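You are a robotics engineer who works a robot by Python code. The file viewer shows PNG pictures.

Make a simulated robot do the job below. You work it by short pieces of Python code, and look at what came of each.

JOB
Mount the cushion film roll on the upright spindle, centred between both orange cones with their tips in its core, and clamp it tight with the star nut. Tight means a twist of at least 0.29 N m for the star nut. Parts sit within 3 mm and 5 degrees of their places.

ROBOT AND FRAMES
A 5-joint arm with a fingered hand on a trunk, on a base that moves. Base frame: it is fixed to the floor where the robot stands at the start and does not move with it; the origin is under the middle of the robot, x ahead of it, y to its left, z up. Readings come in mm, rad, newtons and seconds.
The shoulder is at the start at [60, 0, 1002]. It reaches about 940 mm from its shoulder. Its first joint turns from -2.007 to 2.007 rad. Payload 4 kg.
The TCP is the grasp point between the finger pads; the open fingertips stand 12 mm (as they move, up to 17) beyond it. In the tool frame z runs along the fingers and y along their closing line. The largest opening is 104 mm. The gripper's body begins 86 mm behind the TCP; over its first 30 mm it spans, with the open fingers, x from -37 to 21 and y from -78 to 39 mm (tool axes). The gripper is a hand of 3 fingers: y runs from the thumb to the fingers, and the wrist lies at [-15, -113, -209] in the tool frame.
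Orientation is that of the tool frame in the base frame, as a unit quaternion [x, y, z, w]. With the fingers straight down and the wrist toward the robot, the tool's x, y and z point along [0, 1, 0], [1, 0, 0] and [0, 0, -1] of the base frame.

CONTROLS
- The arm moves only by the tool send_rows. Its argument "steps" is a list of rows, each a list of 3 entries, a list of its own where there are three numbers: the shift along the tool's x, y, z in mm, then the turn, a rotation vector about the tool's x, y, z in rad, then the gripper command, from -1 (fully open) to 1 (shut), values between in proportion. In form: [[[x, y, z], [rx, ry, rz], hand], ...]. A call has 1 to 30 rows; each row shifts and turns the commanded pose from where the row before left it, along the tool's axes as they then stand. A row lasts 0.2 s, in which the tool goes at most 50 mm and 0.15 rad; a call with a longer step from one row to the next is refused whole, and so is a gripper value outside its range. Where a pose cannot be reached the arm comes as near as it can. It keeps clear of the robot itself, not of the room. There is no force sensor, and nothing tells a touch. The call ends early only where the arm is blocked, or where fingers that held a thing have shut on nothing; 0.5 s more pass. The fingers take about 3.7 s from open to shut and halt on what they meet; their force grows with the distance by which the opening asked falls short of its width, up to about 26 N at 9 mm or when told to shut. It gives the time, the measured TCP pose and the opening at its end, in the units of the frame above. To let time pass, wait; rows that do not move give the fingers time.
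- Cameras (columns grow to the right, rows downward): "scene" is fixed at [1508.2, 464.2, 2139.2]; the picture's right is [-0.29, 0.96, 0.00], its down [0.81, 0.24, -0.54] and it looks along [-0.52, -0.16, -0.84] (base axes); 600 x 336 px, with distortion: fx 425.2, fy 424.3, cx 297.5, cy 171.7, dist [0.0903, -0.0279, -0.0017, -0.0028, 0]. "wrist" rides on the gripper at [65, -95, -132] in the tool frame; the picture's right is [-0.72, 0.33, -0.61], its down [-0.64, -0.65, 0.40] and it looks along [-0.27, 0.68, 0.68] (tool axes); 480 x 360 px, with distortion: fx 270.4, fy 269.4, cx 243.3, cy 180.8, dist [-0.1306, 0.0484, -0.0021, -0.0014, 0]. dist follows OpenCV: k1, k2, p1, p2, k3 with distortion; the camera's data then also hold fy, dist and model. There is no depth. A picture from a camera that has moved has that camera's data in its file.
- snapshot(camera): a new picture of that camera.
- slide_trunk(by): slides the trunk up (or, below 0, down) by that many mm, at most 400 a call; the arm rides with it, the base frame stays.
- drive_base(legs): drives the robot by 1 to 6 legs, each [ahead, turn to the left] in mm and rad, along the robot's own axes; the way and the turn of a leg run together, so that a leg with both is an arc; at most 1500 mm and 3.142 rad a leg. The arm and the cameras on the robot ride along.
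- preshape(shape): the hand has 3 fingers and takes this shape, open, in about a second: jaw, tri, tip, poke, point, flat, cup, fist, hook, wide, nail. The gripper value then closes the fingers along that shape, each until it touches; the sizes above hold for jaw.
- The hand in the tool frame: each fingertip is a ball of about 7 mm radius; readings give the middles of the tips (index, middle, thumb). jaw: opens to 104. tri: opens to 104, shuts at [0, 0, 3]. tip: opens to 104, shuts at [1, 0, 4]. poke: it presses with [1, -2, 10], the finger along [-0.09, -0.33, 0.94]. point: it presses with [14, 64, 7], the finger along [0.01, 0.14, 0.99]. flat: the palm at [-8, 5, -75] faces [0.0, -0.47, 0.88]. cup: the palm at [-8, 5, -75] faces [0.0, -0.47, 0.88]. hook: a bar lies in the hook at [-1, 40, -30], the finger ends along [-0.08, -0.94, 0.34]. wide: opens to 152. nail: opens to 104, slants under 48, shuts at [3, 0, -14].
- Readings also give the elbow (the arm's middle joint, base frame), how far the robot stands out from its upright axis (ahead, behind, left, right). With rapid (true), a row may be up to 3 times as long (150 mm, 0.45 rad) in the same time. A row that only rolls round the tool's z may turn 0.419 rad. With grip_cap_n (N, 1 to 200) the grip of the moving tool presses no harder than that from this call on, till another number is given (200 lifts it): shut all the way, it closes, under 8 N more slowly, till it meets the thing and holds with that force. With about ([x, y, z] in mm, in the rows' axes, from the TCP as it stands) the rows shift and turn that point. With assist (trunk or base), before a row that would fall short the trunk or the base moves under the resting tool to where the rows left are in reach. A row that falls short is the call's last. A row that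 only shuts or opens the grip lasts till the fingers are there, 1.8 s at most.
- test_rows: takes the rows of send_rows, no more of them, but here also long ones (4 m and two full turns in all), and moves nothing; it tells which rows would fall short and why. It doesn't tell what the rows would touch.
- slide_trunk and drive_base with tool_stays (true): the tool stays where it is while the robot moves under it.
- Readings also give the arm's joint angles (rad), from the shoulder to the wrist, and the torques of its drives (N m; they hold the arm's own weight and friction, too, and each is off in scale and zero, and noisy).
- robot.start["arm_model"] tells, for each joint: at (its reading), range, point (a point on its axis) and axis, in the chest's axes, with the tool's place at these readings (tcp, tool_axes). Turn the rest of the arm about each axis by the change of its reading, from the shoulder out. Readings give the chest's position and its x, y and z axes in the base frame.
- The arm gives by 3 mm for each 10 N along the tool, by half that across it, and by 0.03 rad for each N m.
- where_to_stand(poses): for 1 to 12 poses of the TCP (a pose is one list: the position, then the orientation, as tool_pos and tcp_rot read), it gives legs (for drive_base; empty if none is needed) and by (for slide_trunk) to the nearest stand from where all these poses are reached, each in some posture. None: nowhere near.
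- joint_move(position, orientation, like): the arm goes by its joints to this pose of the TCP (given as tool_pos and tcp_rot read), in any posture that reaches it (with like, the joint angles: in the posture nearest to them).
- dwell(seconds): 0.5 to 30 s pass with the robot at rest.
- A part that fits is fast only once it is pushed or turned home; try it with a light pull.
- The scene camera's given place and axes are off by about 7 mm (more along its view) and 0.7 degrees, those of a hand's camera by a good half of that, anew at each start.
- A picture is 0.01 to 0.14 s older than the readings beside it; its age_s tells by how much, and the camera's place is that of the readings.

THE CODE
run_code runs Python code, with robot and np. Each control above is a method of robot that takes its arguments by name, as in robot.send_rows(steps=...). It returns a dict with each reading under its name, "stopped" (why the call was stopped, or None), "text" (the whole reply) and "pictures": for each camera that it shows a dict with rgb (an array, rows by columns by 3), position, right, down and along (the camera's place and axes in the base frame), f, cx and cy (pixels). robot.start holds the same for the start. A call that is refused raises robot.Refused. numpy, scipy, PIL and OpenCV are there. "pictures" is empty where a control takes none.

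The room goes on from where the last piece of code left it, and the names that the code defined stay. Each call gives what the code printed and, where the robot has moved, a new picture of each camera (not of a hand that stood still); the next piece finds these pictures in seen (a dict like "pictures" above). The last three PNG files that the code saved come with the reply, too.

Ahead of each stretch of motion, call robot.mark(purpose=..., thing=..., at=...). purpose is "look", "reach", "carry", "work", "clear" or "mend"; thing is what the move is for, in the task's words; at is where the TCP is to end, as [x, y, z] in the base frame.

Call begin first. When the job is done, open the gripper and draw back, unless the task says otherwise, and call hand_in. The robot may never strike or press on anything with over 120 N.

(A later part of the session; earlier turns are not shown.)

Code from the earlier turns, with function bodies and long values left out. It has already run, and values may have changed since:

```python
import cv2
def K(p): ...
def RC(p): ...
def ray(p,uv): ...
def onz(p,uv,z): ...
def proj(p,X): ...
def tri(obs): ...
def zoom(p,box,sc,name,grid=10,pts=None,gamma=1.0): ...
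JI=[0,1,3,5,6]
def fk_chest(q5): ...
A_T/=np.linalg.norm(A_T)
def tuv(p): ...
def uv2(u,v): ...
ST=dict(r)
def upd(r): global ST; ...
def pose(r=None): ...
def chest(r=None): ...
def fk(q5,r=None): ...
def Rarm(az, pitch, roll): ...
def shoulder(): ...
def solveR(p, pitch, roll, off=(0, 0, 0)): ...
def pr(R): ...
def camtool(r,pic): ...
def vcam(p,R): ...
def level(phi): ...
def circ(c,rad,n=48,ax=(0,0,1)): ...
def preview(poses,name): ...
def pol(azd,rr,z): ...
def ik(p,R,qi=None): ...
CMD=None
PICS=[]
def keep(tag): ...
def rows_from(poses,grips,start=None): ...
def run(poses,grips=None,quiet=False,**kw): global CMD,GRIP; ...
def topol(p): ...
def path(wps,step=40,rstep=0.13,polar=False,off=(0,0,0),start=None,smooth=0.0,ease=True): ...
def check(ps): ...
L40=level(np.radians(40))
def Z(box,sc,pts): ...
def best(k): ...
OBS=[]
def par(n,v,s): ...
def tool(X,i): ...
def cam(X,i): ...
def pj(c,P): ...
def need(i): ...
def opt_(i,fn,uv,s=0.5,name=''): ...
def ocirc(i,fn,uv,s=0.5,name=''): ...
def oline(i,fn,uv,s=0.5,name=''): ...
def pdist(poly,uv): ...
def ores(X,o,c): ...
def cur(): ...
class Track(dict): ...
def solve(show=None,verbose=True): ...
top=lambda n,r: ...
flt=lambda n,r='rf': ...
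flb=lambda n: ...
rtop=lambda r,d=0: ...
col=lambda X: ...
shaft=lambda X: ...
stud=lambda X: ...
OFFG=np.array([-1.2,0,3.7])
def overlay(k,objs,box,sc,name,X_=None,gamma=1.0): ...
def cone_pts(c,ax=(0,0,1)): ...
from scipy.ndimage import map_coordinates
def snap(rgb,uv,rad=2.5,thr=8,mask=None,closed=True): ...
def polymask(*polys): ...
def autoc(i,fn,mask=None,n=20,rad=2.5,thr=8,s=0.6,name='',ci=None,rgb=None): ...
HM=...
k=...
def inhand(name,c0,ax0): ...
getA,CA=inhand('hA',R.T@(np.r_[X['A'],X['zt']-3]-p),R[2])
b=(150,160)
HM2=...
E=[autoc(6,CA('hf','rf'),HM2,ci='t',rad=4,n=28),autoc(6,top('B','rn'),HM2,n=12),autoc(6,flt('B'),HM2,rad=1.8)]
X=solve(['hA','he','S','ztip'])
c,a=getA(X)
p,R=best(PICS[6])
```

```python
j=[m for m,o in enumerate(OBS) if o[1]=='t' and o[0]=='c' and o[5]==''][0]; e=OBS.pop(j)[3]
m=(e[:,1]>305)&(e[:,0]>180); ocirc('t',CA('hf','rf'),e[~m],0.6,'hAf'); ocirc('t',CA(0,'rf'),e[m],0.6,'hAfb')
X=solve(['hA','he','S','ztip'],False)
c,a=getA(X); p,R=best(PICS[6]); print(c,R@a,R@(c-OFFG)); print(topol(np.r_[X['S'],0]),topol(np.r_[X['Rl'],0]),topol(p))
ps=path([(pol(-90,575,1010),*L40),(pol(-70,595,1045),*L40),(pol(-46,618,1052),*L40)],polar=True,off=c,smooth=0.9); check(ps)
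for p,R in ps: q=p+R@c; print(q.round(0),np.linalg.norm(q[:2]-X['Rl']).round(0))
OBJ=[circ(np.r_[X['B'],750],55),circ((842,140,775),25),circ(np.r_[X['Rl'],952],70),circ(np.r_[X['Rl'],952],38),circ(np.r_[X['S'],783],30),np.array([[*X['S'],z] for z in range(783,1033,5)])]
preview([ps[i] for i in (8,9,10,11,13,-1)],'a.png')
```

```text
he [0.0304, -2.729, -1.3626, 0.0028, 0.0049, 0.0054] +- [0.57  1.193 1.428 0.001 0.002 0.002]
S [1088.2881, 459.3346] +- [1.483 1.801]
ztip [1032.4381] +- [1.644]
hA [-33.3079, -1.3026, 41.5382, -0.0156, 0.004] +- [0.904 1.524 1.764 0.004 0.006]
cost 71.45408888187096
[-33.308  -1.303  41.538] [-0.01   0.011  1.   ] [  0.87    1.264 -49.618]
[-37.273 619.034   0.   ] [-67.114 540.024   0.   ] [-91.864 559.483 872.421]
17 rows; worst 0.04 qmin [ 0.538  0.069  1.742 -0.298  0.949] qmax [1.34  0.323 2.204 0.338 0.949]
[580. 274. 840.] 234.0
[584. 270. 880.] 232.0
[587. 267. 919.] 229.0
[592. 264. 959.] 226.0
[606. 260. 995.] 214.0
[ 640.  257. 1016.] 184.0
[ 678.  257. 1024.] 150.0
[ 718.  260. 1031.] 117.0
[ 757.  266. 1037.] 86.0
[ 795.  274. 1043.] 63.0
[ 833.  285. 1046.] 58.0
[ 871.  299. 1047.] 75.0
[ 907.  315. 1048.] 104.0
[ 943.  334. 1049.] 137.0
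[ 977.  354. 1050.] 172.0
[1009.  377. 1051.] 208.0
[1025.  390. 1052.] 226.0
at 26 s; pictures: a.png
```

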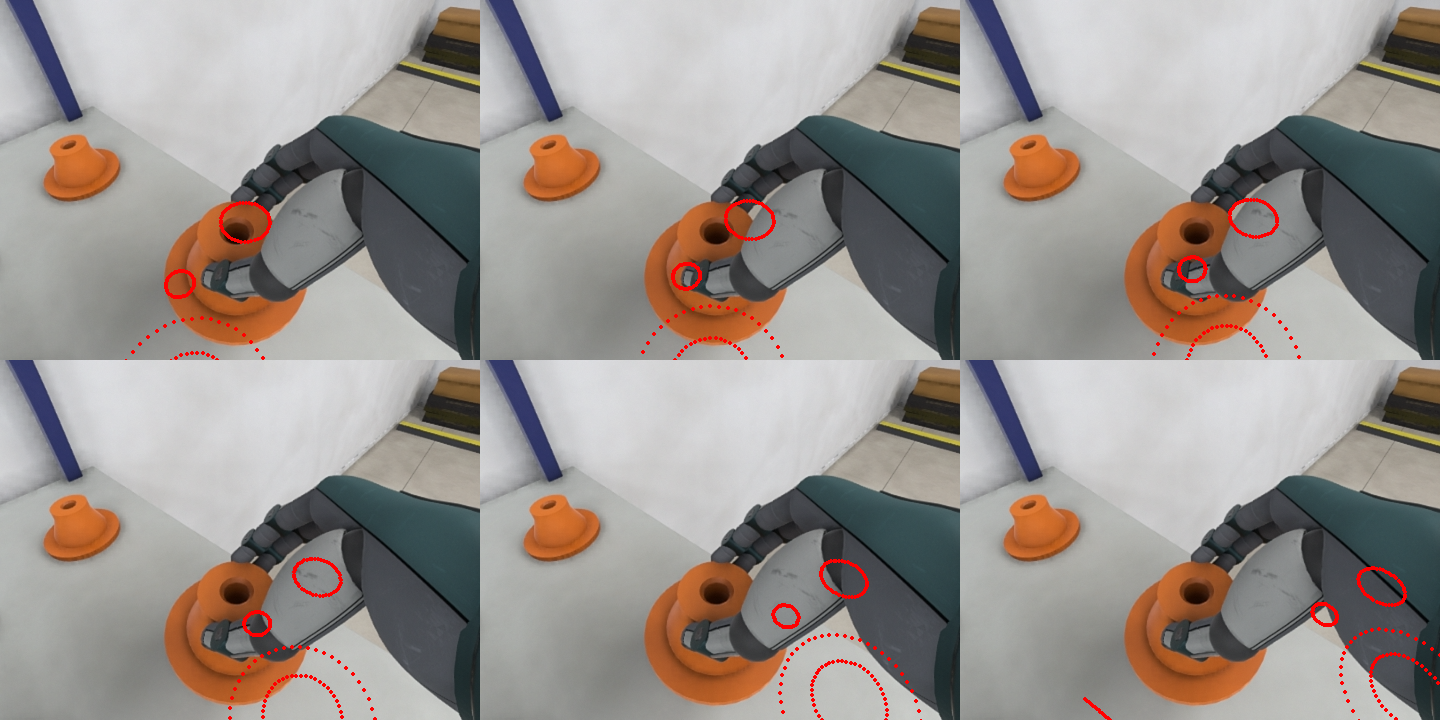

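```python
ps=path([(pol(-90,575,1005),*L40),(pol(-70,595,1040),*L40),(pol(-44.3,606,1048),*L40)],polar=True,off=c,smooth=0.9)
run(ps[:3]); k=keep('nut1'); zoom(k['w'],(0,220,160,360),8,'a.png',gamma=0.6)
run(ps[3:]); k=keep('sp3'); print(ST['fingertips'])
def sp_pts(): return [circ(np.r_[X['S'],X['ztip']],5,12),circ(np.r_[X['S'],X['zsh']],8,12),circ(np.r_[X['S'],X['zcol']],30,24)]
overlay(k,sp_pts(),(90,260,230,360),10,'b.png')
```

```text
t 27.6 pos [584.8 267.1 968.4] err [-0.674 -0.016  0.51 ] rot [ 0.003 -0.002  0.   ] w 42.7 tq [ -0.74 -16.05  -7.81  -1.06   0.11] None {"joints allow a turn about the tool's z of": [0.0, 0.0]}
t 31.3 pos [1028.9  407.8 1101.6] err [ 0.652 -1.859  0.37 ] rot [0.002 0.004 0.002] w 41.9 tq [ -0.64 -17.61  -8.95  -1.08   0.16] None {"joints allow a turn about the tool's z of": [0.0, 0.0]}
[[6.3, 27.1, 4.4], [-10.5, 31.5, 4.4], [0.4, -32.9, 3.0]]
at 31 s; pictures: scene, wrist, a.png, b.png
```

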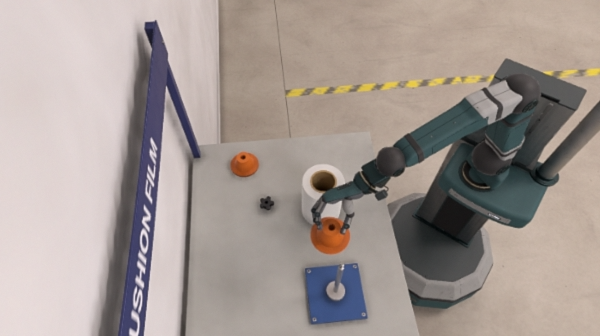

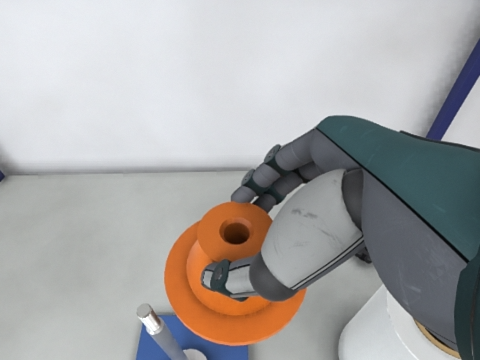

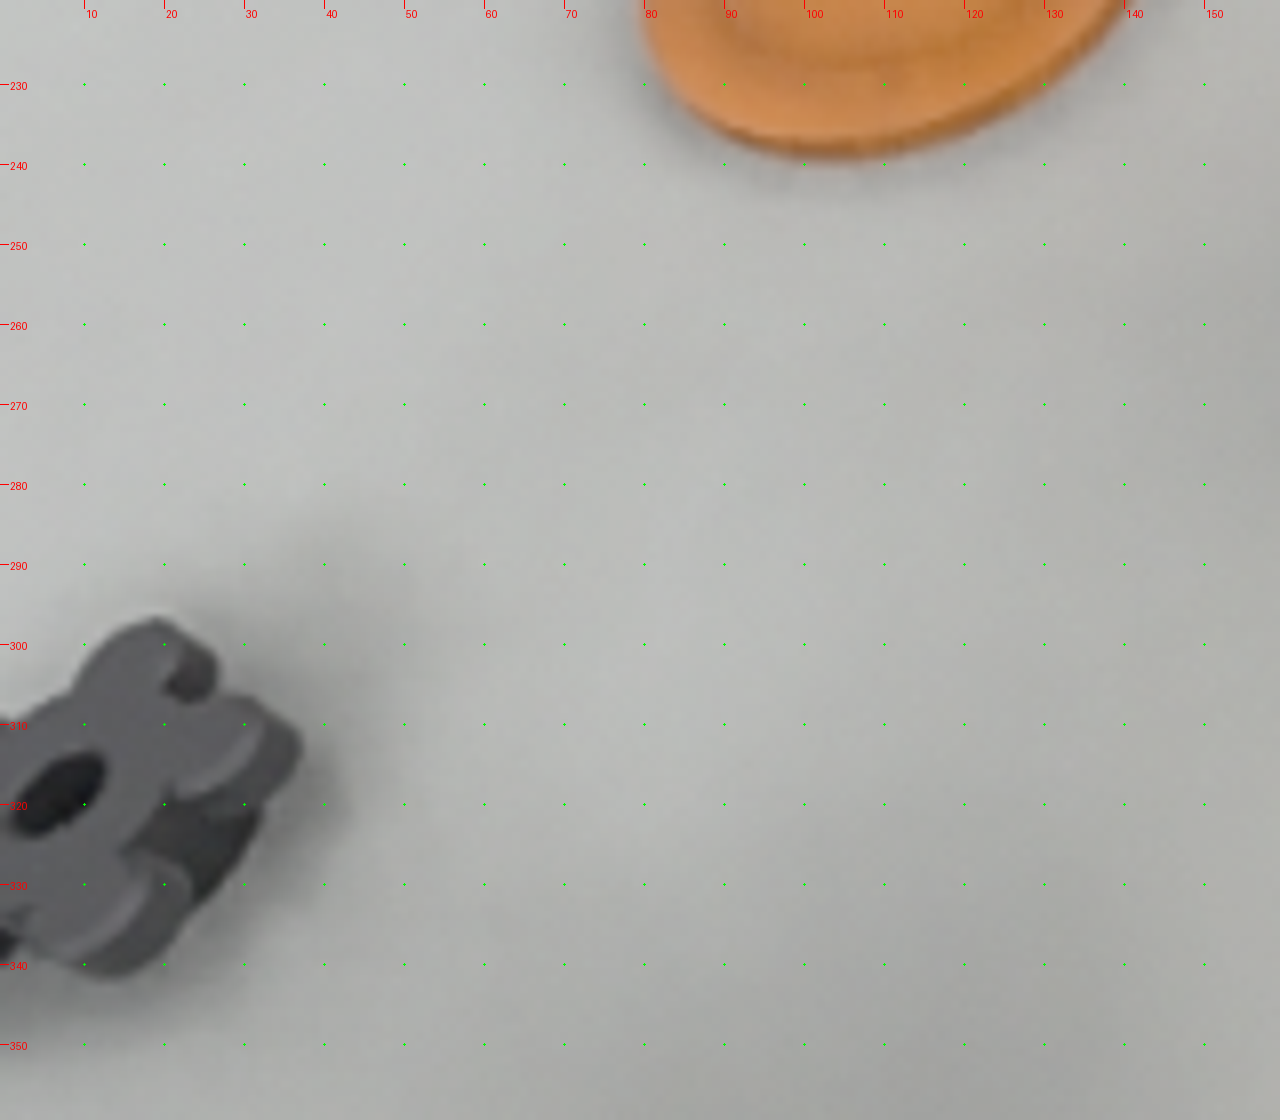

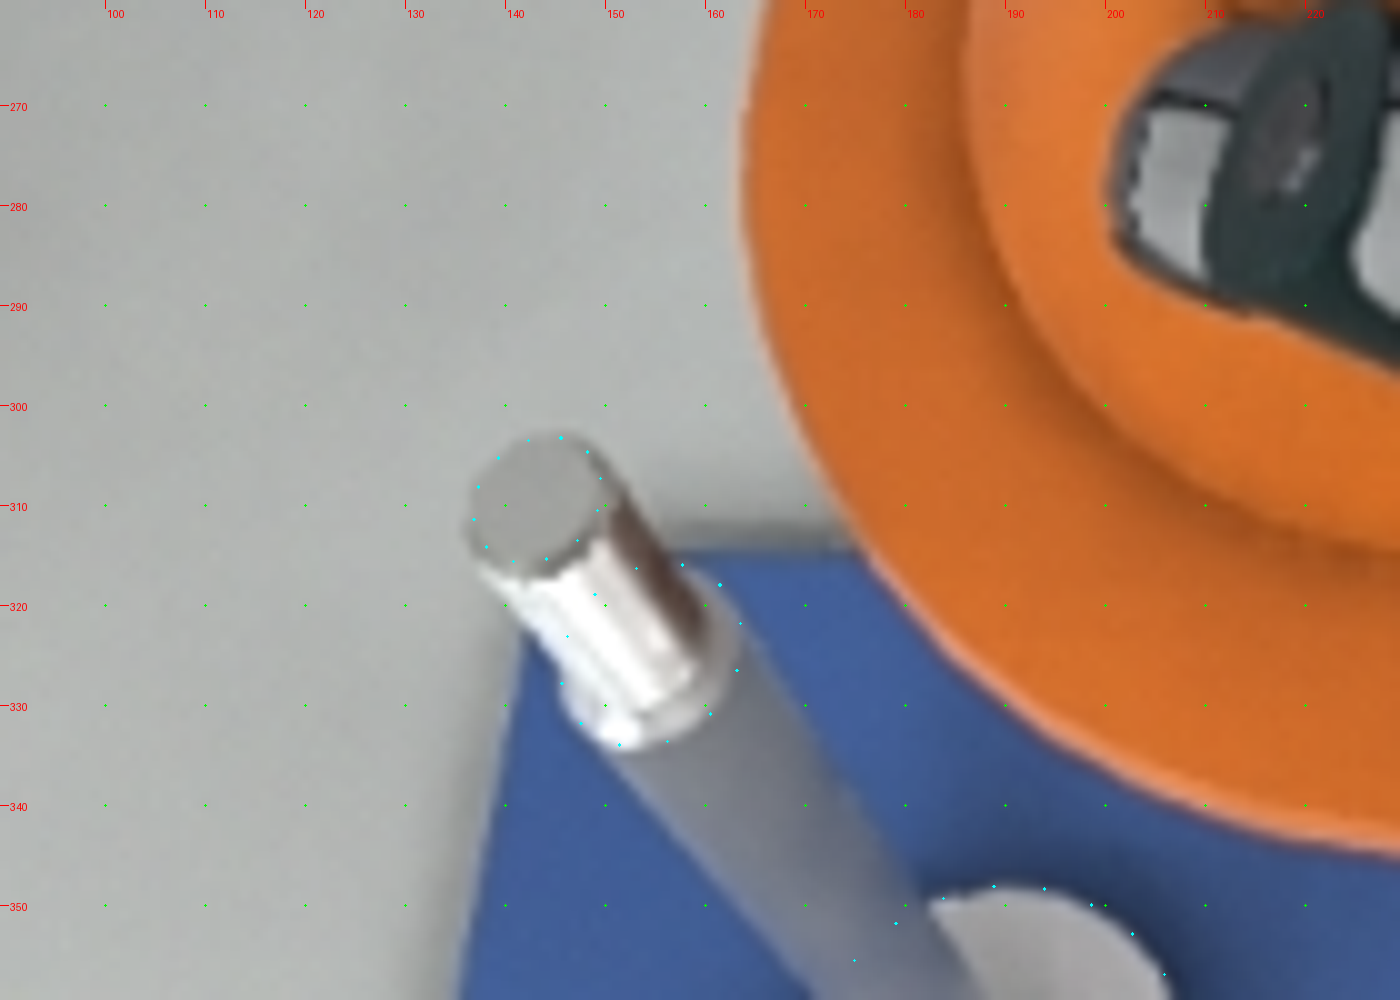

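```python
b=(90,260)
opt_(8,lambda X:np.r_[X['S'],X['ztip']],Z(b,10,[(534,505)]),name='tip')
oline(8,shaft,Z(b,10,[(650,812),(780,960),(800,710),(890,848),(960,952)]),name='shaft');oline(8,stud,Z(b,10,[(540,640),(645,520)]),name='stud')
ocirc(8,col,Z(b,10,[(960,895),(1020,887),(1100,908),(1165,975)]),name='col')
autoc(7,top('B','rn'),HM2,n=12,rad=2);autoc(7,flt('B'),HM2,rad=1.8)
par('N',[842,140,780],50);opt_(7,lambda X:X['N'],Z((0,220),8,[(58,794)]),0.7,'nut');opt_('s',lambda X:X['N'],(266,201.7),0.5,'nut')
X=solve(['hA','he','S','ztip','zcol','N','zt'],False)
c,a=getA(X)
def now(tag=None):
    k=keep(tag); return best(k)
def tip_err(off,ax,tgt):
    p,R=now(); q=p+R@off; print('point',q,'rel',q-tgt,'axis',R@ax); return q-tgt
TIP=np.r_[X['S'],X['ztip']]
ps=path([(TIP+[0,0.7,14],*L40),(TIP+[0,0.7,6],*L40)],off=c,step=30,smooth=0.15); run(ps)
e=tip_err(c,a,TIP)
```

```text
he [0.0368, -2.8022, -1.6054, 0.0025, 0.0043, 0.0051] +- [0.55  1.14  1.339 0.001 0.002 0.002]
zt [750.7307] +- [1.889]
S [1087.9879, 459.8576] +- [0.867 1.397]
ztip [1032.8021] +- [1.292]
zcol [783.6732] +- [2.14]
hA [-33.1784, -1.5305, 41.2357, -0.0157, 0.004] +- [0.825 1.409 1.606 0.004 0.006]
N [843.845, 140.9463, 774.5297] +- [1.433 2.3   2.59 ]
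cost 79.25543030059455
t 32.5 pos [1088.1  456.  1091.2] err [ 0.958 -2.88  -0.517] rot [ 0.001  0.003 -0.002] w 41.9 tq [ -0.83 -18.61  -8.79  -1.02   0.12] None {"joints allow a turn about the tool's z of": [0.0, 0.0]}
point [1089.405  456.901 1038.205] rel [ 1.417 -2.956  5.403] axis [-0.013  0.001  1.   ]
at 32 s; pictures: scene, wrist
```

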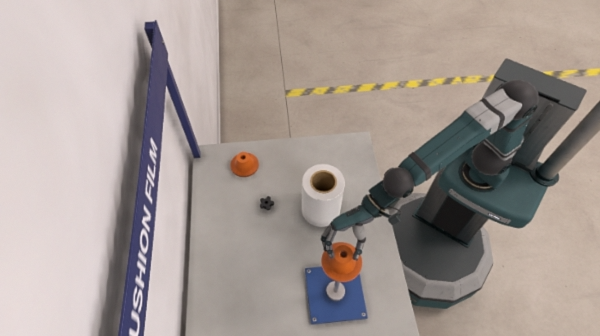

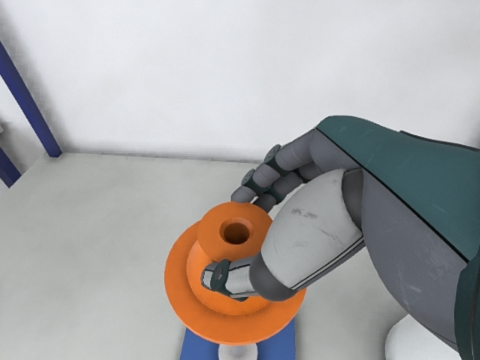

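```python
def sync():
    global CMD
    p,R=best(PICS[-1]); CMD=(p,CMD[1] if CMD is not None else R)
sync()
ps=path([(TIP+[0,0,3],*L40)],off=c,step=30)
ps+=path([(TIP+[0,0,-14],*L40)],off=c,step=6,start=ps[-1]); run(ps)
e=tip_err(c,a,TIP); print(ST['fingertips'])
def handview(k,objs,box,sc,name,gamma=1.0):
    zoom(k['w'],box,sc,name,10 if sc>4 else 20,pts=np.vstack([pj(cam(cur(),'t'),o) for o in objs]),gamma=gamma)
handview(PICS[-1],cone_pts(c,a),(150,180,320,360),5,'a.png')
```

```text
t 33.8 pos [1087.1  460.7 1070.8] err [-0.04   2.519 -0.917] rot [0.002 0.002 0.001] w 41.9 tq [ -0.45 -18.06  -8.67  -1.     0.14] None {"joints allow a turn about the tool's z of": [0.0, 0.0]}
point [1087.919  461.361 1018.451] rel [ -0.069   1.503 -14.351] axis [-0.014 -0.001  1.   ]
[[6.3, 27.1, 4.4], [-10.2, 30.6, 3.8], [2.6, -33.2, 2.6]]
at 34 s; pictures: scene, wrist, a.png
```

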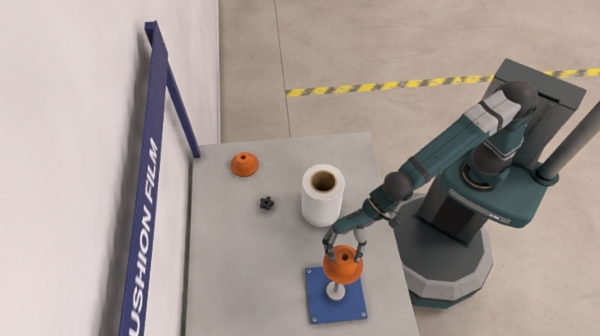

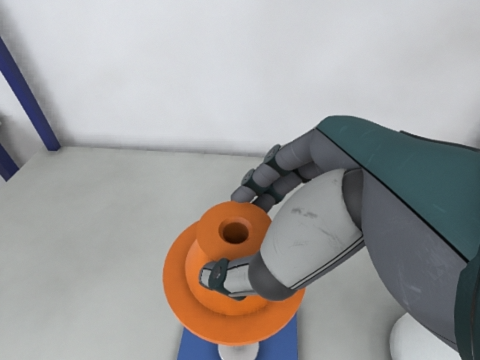

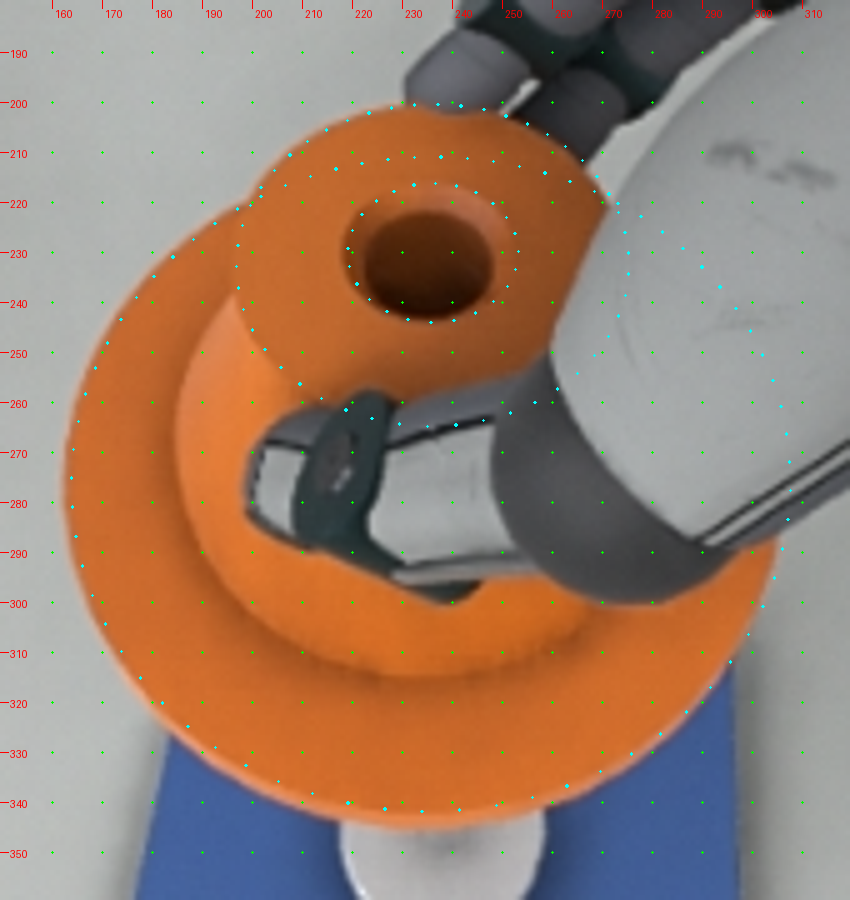

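```python
cm=np.zeros((360,480),np.uint8); cv2.circle(cm,(234,276),73,1,-1)
E=[autoc(i,col,cm,n=24,rad=3) for i in (9,10)]
X=solve(['hA','he','S','ztip','zcol','n9','n10'],False)
TIP=np.r_[X['S'],X['ztip']]; c,a=getA(X)
for i in (9,10): p,R=tool(X,i); print(p+R@c-TIP, pose(PICS[i]['st'])[0]-p,fk(np.array(PICS[i]['st']['joint angles'])[JI],PICS[i]['st'])[0]-p,PICS[i]['st']['chest position'],PICS[i]['st']['fingertips'])
zoom(PICS[9]['w'],(150,290,320,360),8,'a.png',10,E[0]);zoom(PICS[10]['w'],(150,290,320,360),8,'b.png',10,E[1])
```

```text
he [0.1013, -3.0147, -1.869, 0.0024, 0.0041, 0.0047] +- [0.547 1.117 1.316 0.001 0.002 0.002]
S [1088.2188, 460.0251] +- [0.783 1.379]
ztip [1032.6275] +- [1.257]
zcol [783.0055] +- [1.944]
hA [-33.1269, -1.7729, 41.0087, -0.0155, 0.0039] +- [0.825 1.389 1.593 0.004 0.006]
n9 [-0.0192, -0.013, 0.0198, -0.0, -0.0, -0.0] +- [0.441 0.478 0.499 0.001 0.001 0.001]
n10 [-0.1947, -0.1387, 0.0055, -0.0001, -0.0002, -0.0001] +- [0.432 0.455 0.5   0.001 0.001 0.001]
cost 79.97371267329224
[ 1.025 -2.914  5.805] [-0.611  0.849  0.06 ] [ 0.078 -0.138 -0.05 ] [539.0, 853.6, 1002.1] [[6.3, 27.1, 4.4], [-10.5, 31.5, 4.4], [0.4, -32.9, 3.0]]
[ -0.648   1.411 -13.963] [ 0.08   1.282 -0.57 ] [-0.056 -0.364 -0.529] [539.1, 853.5, 1002.1] [[6.3, 27.1, 4.4], [-10.2, 30.6, 3.8], [2.6, -33.2, 2.6]]
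at 34 s; pictures: a.png, b.png
```

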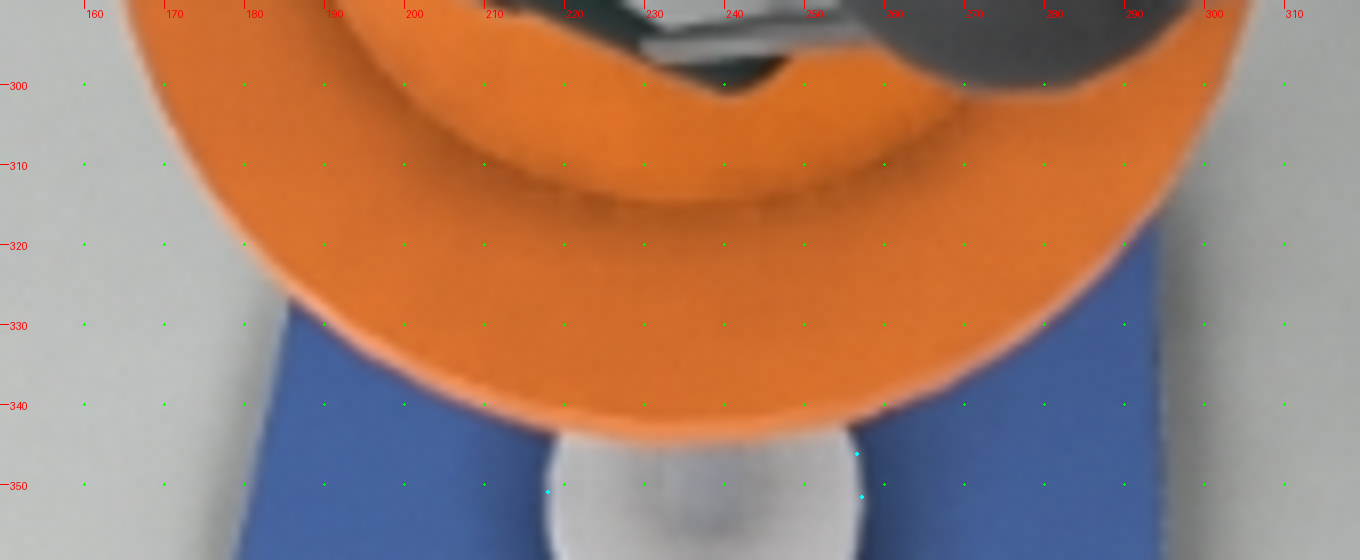

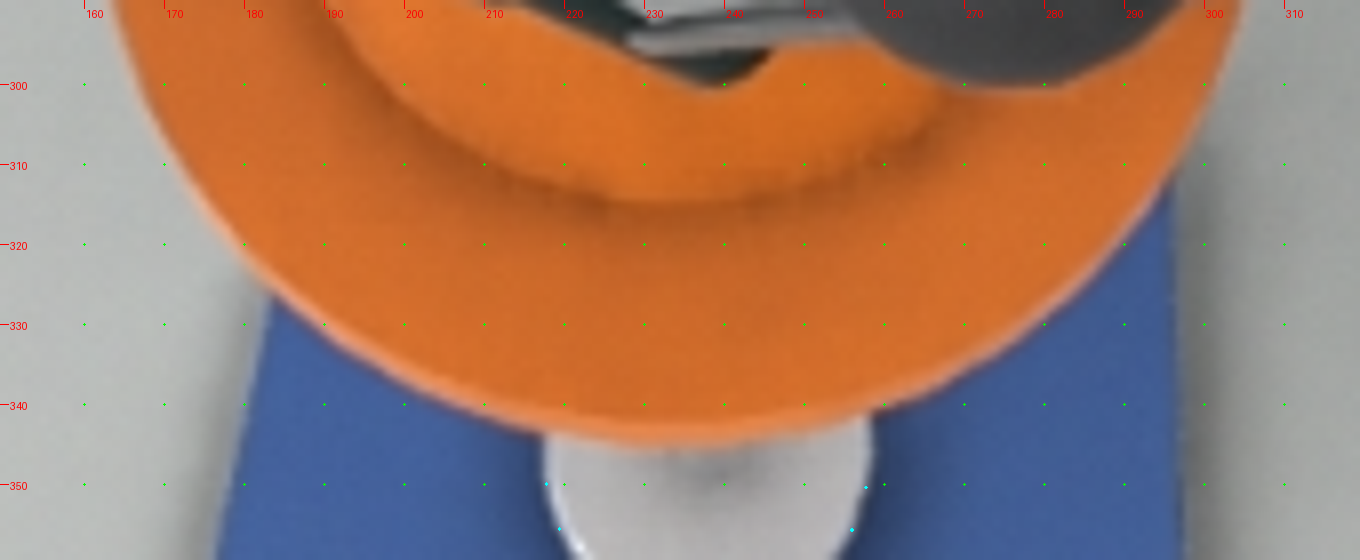

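```python
ps=path([(TIP+[0,-0.8,-20],*L40),(TIP+[0,-0.8,-60],*L40)],off=c,step=8); run(ps)
e=tip_err(c,a,TIP); print(ST['fingertips'])
p,R=best(PICS[-1])
handview(PICS[-1],cone_pts(c,a)+[(sp_pts()[0]-p)@R],(150,180,320,360),6,'a.png')
```

```text
t 35.5 pos [1086.6  458.6 1025.9] err [-0.912  1.275  0.564] rot [-0.002 -0.     0.002] w 41.8 tq [ -1.29 -17.19  -6.71  -0.35   0.  ] None {"joints allow a turn about the tool's z of": [0.0, 0.0]}
point [1087.484  460.03   973.062] rel [ -0.734   0.005 -59.566] axis [-0.016  0.004  1.   ]
[[6.8, 26.2, 4.0], [-10.2, 30.6, 3.8], [-0.4, -31.7, 2.2]]
at 36 s; pictures: scene, wrist, a.png
```

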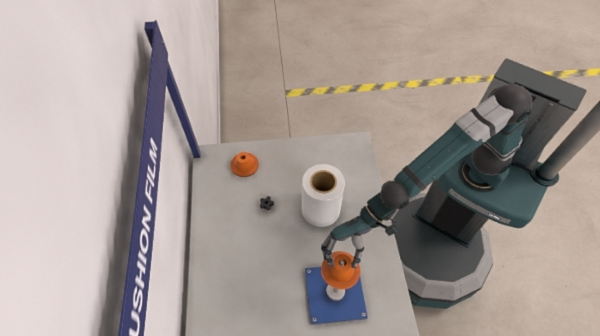

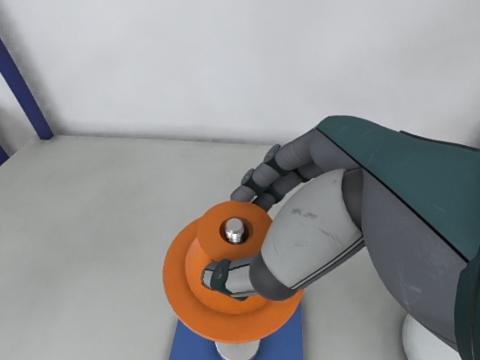

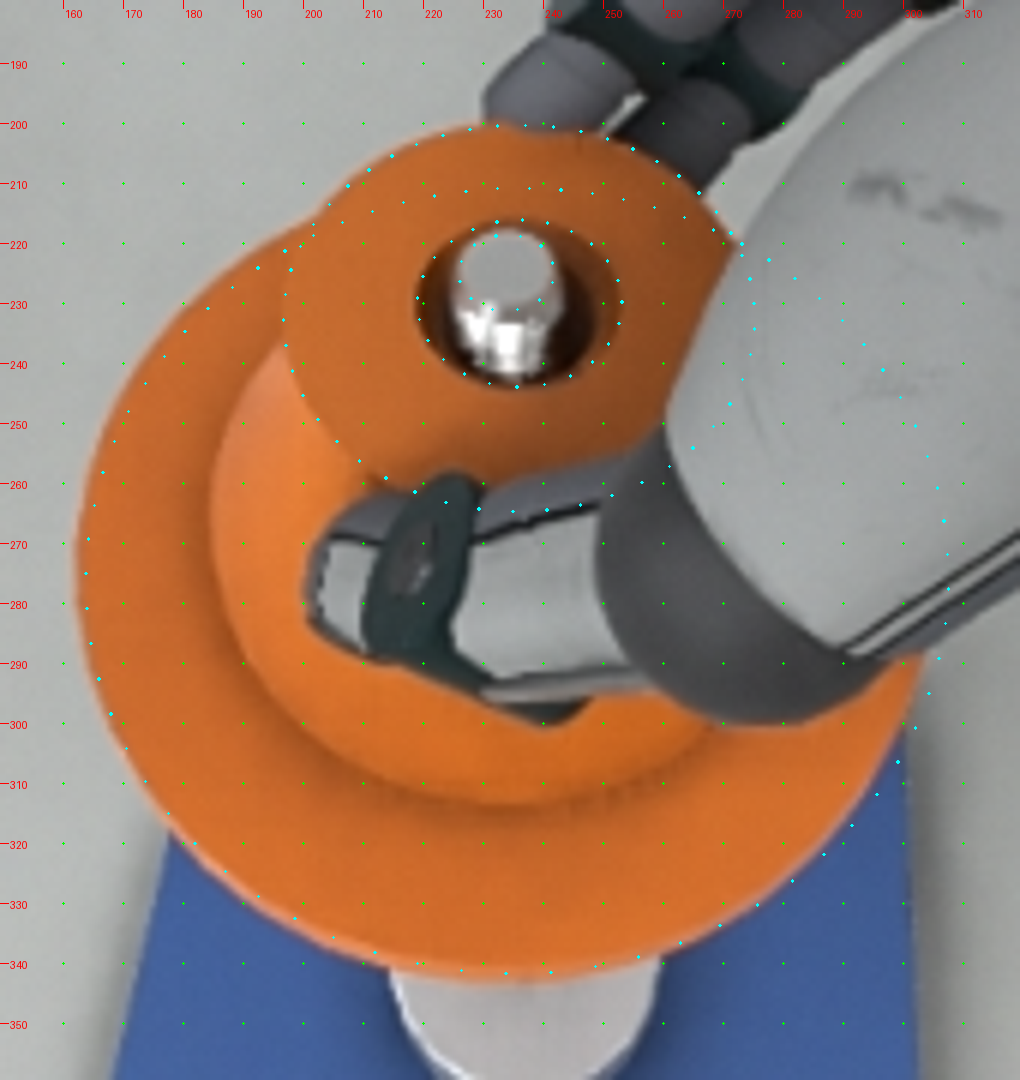

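```python
opt_(11,lambda X:np.r_[X['S'],X['ztip']],Z((150,180),6,[(506,270)]),name='tip')
X=solve(['S','ztip','zcol'],False); TIP=np.r_[X['S'],X['ztip']]
ps=path([(TIP+[0.6,-0.8,-75],*L40),(np.r_[X['S']+[0.6,-0.8],X['zcol']+12],*L40)],off=c,step=22)
ps+=path([(np.r_[X['S']+[0.6,-0.8],X['zcol']+0.5],*L40)],off=c,step=6,start=ps[-1],ease=False); check(ps)
run(ps[:4]); e=tip_err(c,a,TIP); print(ST['fingertips'])
if np.abs(e[:2]).max()<2.5 and abs(pose()[0][2]-CMD[0][2])<3.5:
    run(ps[4:]); e=tip_err(c,a,np.r_[X['S'],X['zcol']]); print(ST['fingertips'])
overlay(PICS[-1],cone_pts(np.r_[X['S'],X['zcol']]),(150,180,320,360),6,'a.png')
zoom(PICS[0]['s'],(335,170,435,255),12,'b.png',gamma=0.7)
```

```text
S [1088.3134, 459.902] +- [0.708 1.259]
ztip [1032.5886] +- [1.249]
zcol [782.9069] +- [1.908]
cost 80.0176103508137
12 rows; worst 0.05 qmin [ 0.386  0.24   1.89  -0.347  0.948] qmax [0.386 0.575 2.001 0.099 0.948]
t 36.8 pos [1087.8  458.1  955.3] err [-0.405  0.897 -0.932] rot [0.001 0.002 0.005] w 41.9 tq [ -0.3  -18.67  -6.43  -0.3   -0.07] None {"joints allow a turn about the tool's z of": [0.0, 0.0]}
point [1088.425  460.076  903.173] rel [   0.111    0.174 -129.416] axis [-0.014  0.001  1.   ]
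[[6.8, 26.2, 4.0], [-10.2, 30.6, 3.8], [0.4, -32.1, 3.7]]
t 38.7 pos [1087.6  458.6  836.9] err [-0.605  1.397  0.785] rot [0.001 0.002 0.005] w 41.8 tq [ -1.03 -22.16  -4.89  -0.66   0.04] None {"joints allow a turn about the tool's z of": [0.0, 0.0]}
point [1088.326  460.722  783.206] rel [0.013 0.82  0.299] axis [-0.013  0.     1.   ]
[[6.8, 26.2, 4.0], [-10.2, 30.6, 3.8], [0.4, -32.1, 3.7]]
at 39 s; pictures: scene, wrist, a.png, b.png
```

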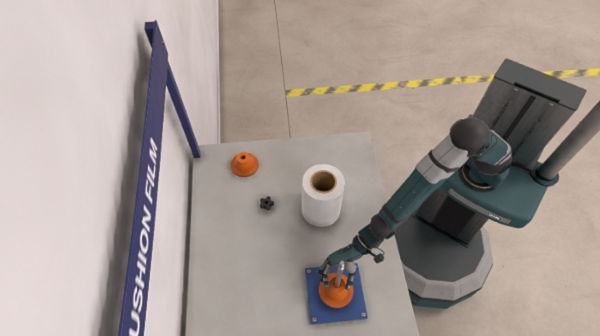

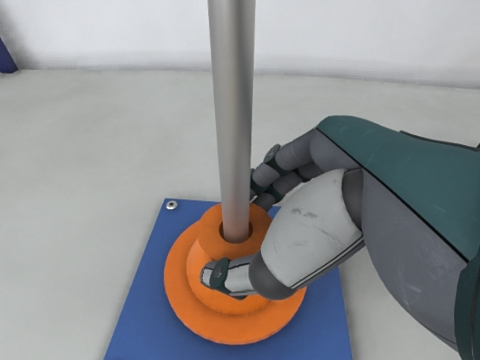

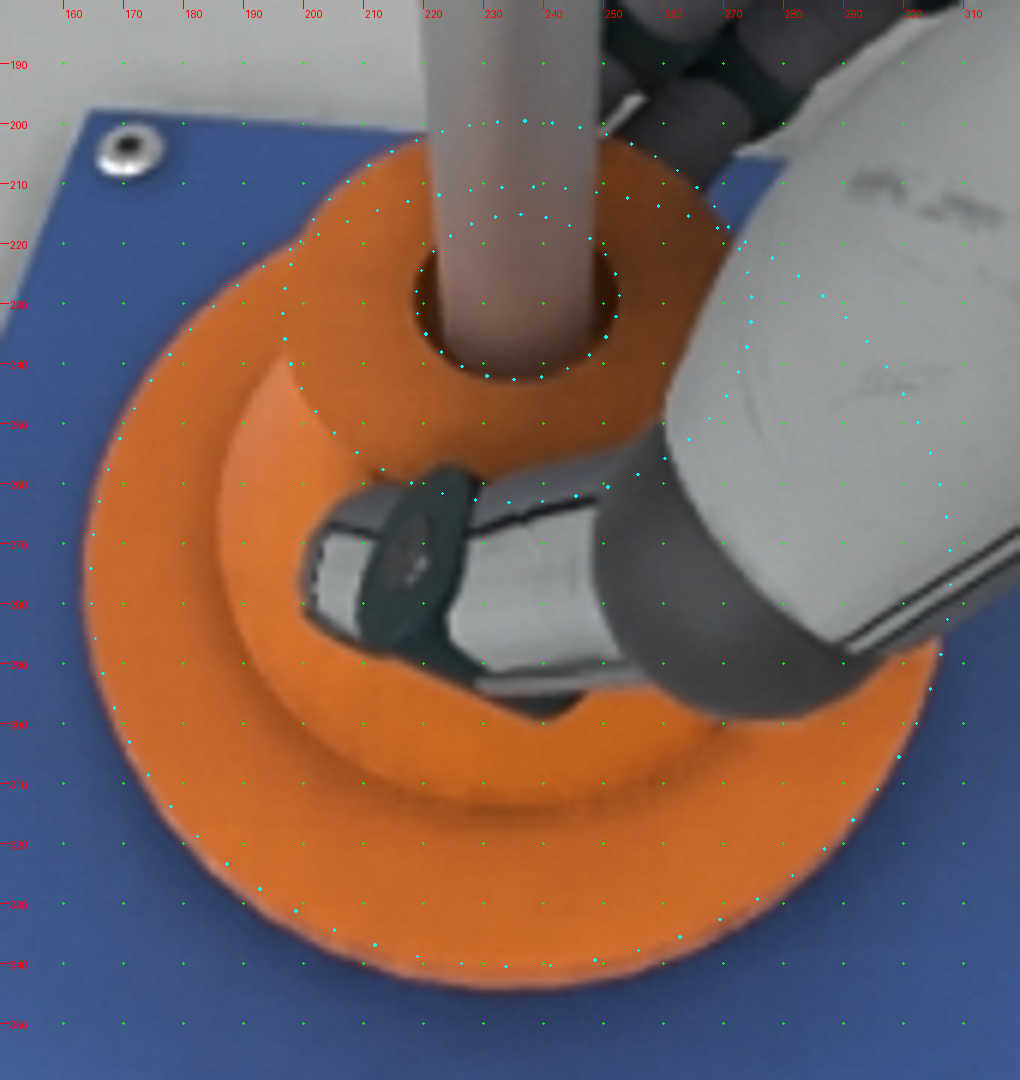

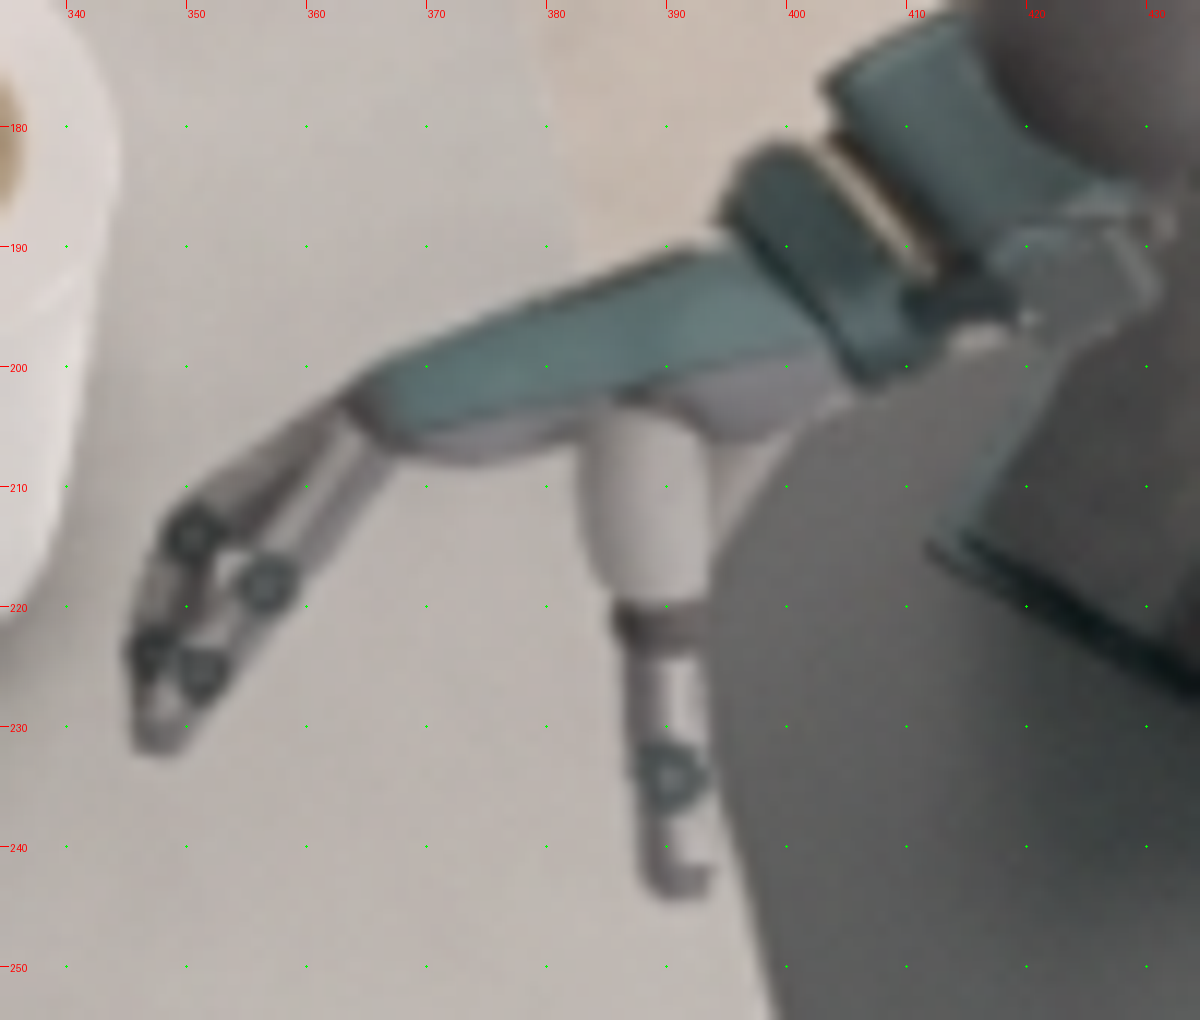

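```python
robot.mark(purpose='clear',thing='lower orange cone',at=[1020,455,930])
run([CMD],-0.45); k=keep('relA'); print(ST['fingertips'])
def camdict(i):
    c_=cam(cur(),i); I=dict(c_[2]); I.update(position=c_[0],right=c_[1][:,0],down=c_[1][:,1],along=c_[1][:,2]); return I
def onx(uv,x):
    I=camdict('t'); d=ray(I,uv); return I['position']+d*(x-I['position'][0])/d[0]
print('idx DIP cap',onx((247,175.5),15),'PIP cap',onx((272,153),18),'thumb IP cap',onx((218,273),10),'thumb MCP',onx((274,276),0), 'thumb base',onx((335,205),3))
need(0); p,R=tool(cur(),0); I=camdict('s')
for n,uv,x in [('itip',(348,230.3),5),('iDIP',(351,225.8),12),('iPIP',(356.6,218.2),15),('iMCP',(366,204.5),14),('mDIP',(347,223.8),-5),('mPIP',(350.5,214),-3),('ttip',(390.5,242),0),('tIP',(390.4,234.2),8),('tMCP',(389.5,221.5),3),('tbase',(388,204),5),('back',(378,195),0),('palm',(378,207.5),10),('cuff1',(394,187),-15),('cuff2',(407,202),-15)]:
    d=R.T@ray(I,uv); o=R.T@(I['position']-p); print(n,(o+d*(x-o[0])/d[0]).round(0))
overlay(PICS[-1],cone_pts(np.r_[X['S'],X['zcol']]),(150,180,320,360),6,'a.png')
zoom(PICS[6]['w'],(190,100,400,310),6,'b.png',gamma=0.6)
```

```text
t 40.1 pos [1087.5  459.1  834.3] err [-0.705  1.897 -1.815] rot [0.003 0.002 0.005] w 76.7 tq [ -0.13 -21.29  -5.77  -0.71  -0.03] None {"joints allow a turn about the tool's z of": [0.0, 0.0]}
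[[5.9, 44.8, 3.9], [-11.1, 44.2, 3.7], [-0.1, -46.3, 2.5]]
idx DIP cap [ 15.     33.821 -10.425] PIP cap [ 18.     34.073 -38.704] thumb IP cap [ 10.    -42.267 -19.872] thumb MCP [  0.    -43.566 -49.992] thumb base [  3.    -18.771 -79.976]
itip [ 5. 58.  3.]
iDIP [ 12.  53. -12.]
iPIP [ 15.  44. -36.]
iMCP [ 14.  29. -79.]
mDIP [ -5.  65. -13.]
mPIP [ -3.  63. -42.]
ttip [  0. -59.   2.]
tIP [  8. -53. -19.]
tMCP [  3. -43. -51.]
tbase [  5. -27. -95.]
back [   0.    5. -112.]
palm [ 10.  -4. -79.]
cuff1 [ -15.  -32. -145.]
cuff2 [ -15.  -75. -114.]
at 40 s; pictures: scene, wrist, a.png, b.png
```

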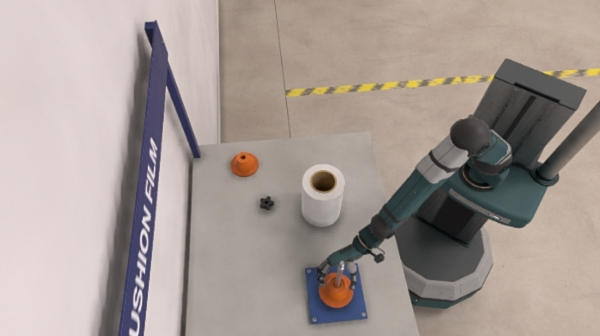

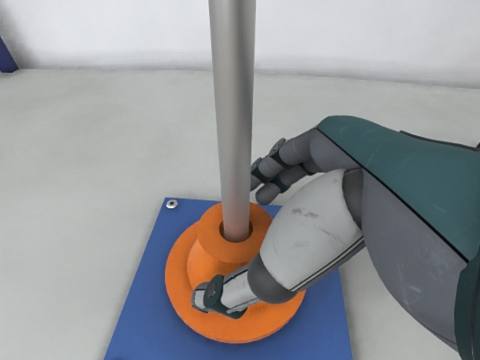

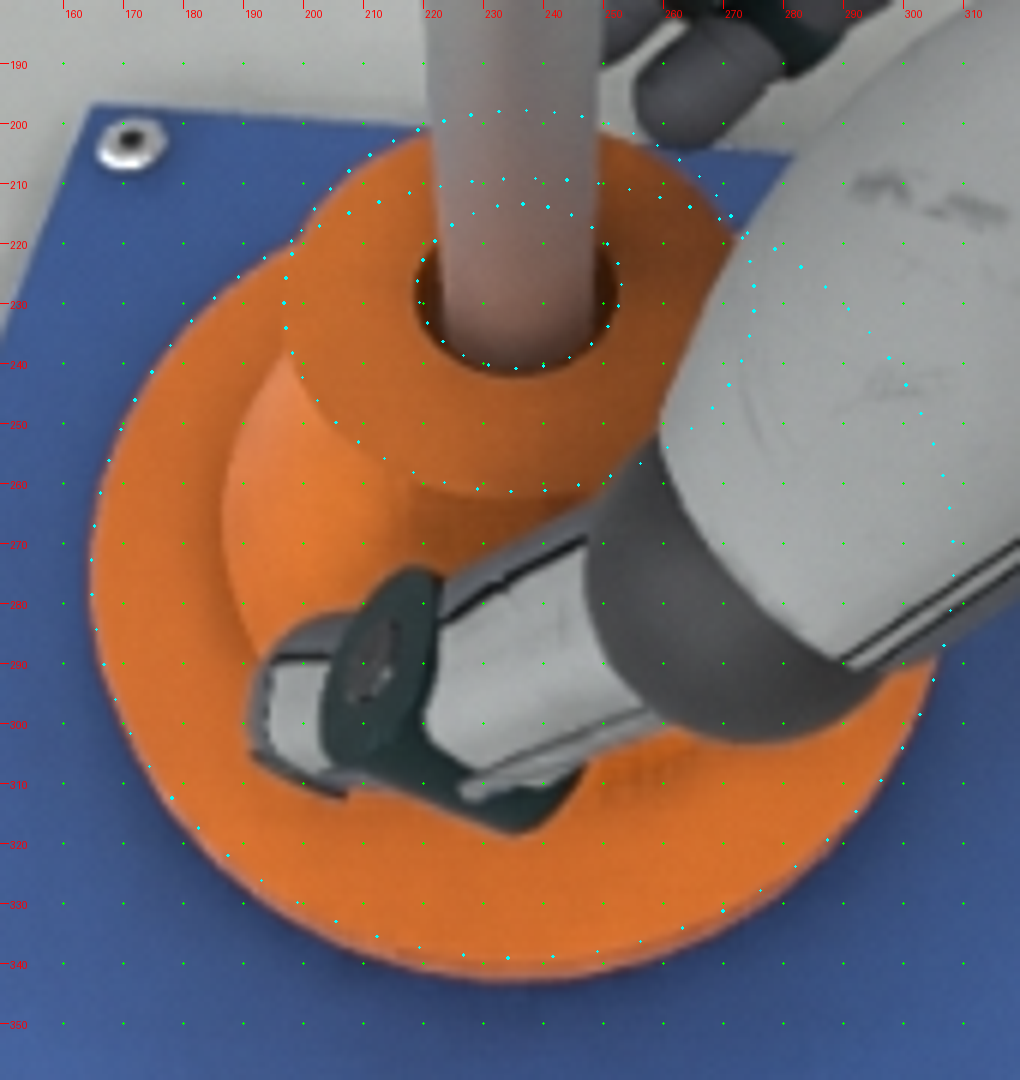

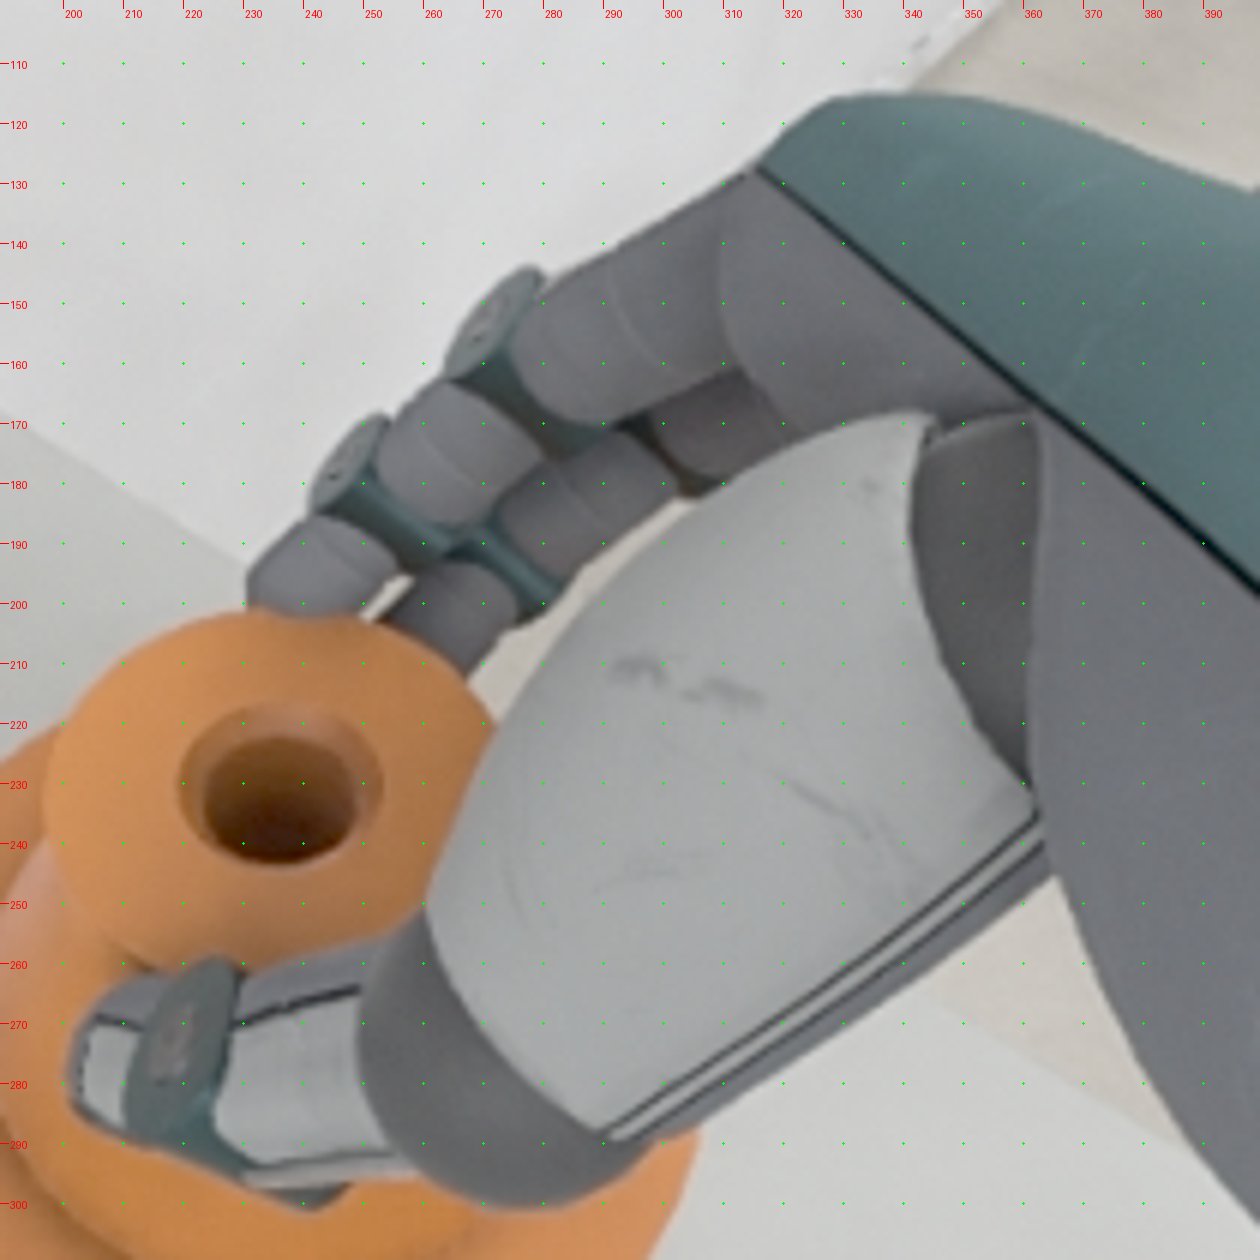

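```python
PITCH0=np.arcsin(A_T[2])
LR=(PITCH0-np.radians(18),0.0)
def radial(pxy,LRp):
    # place on the near wall where the closing line points at the axis
    g=np.r_[pxy,900.]
    for _ in range(4):
        R=solveR(g,*LRp,OFFG)[1]; d=R[:2,1]/np.linalg.norm(R[:2,1]); g=np.r_[pxy-53.7*d,900.]
    return g[:2],d
g2,dR=radial(X['Rl'],LR); print(g2,dR)
sync()
p,R=CMD
pre=np.r_[g2-22*dR,X['zr']+45]
ps=path([(p-110*R[:,2],*L40),((930,450,1005),*level(np.radians(30))),(pre,*LR)],smooth=0.7,step=42,rstep=0.14); check(ps)
for q,Rq in ps: print(q.round(0),np.linalg.norm(q[:2]-X['Rl']).round(0),(q+np.array(ST['fingertips'])@Rq.T)[:,2].min().round(0))
run(ps[:3])
robot.mark(purpose='reach',thing='cushion film roll',at=[*map(float,g2),930])
run(ps[3:],-0.2); k=keep('preR'); print(ST['fingertips'])
def roll_pts(c,ax=(0,0,1)):
    ax=np.array(ax,float);c=np.array(c,float); return [circ(c,X['rr'],90,ax),circ(c+ax*X['dco'],X['rco'],60,ax),circ(c+ax*X['dco'],X['rci'],60,ax)]
overlay(k,roll_pts(np.r_[X['Rl'],X['zr']]),(60,130,330,360),5,'a.png')
```

```text
[786.316 387.216] [ 0.364 -0.931]
11 rows; worst 0.03 qmin [ 0.401 -0.153  2.04  -0.332 -0.   ] qmax [0.872 0.522 2.365 0.13  0.949]
[1075.  457.  851.] 294.0 841.0
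[1048.  453.  882.] 269.0 872.0
[1021.  450.  914.] 243.0 904.0
[992. 449. 944.] 218.0 934.0
[963. 449. 972.] 193.0 963.0
[929. 447. 996.] 165.0 989.0
[ 892.  439. 1002.] 133.0 995.0
[ 859.  430. 1001.] 107.0 990.0
[826. 421. 999.] 86.0 986.0
[794. 412. 998.] 76.0 982.0
[778. 408. 997.] 76.0 980.0
t 41.2 pos [1020.2  452.1  914.6] err [-0.831  1.804  0.999] rot [ 0.003  0.004 -0.001] w 76.4 tq [  0.3  -17.24  -6.21  -0.73  -0.04] None {"joints allow a turn about the tool's z of": [0.0, 0.0]}
t 43.2 pos [775.6 407.8 998.1] err [-2.704  0.095  1.426] rot [ 0.     0.008 -0.001] w 62.2 tq [-0.09 -8.15 -7.21 -0.72  0.  ] None {"joints allow a turn about the tool's z of": [0.0, 0.0]}
[[6.4, 37.9, 3.9], [-11.5, 38.1, 4.3], [0.2, -38.9, 3.7]]
at 43 s; pictures: scene, wrist, a.png
```

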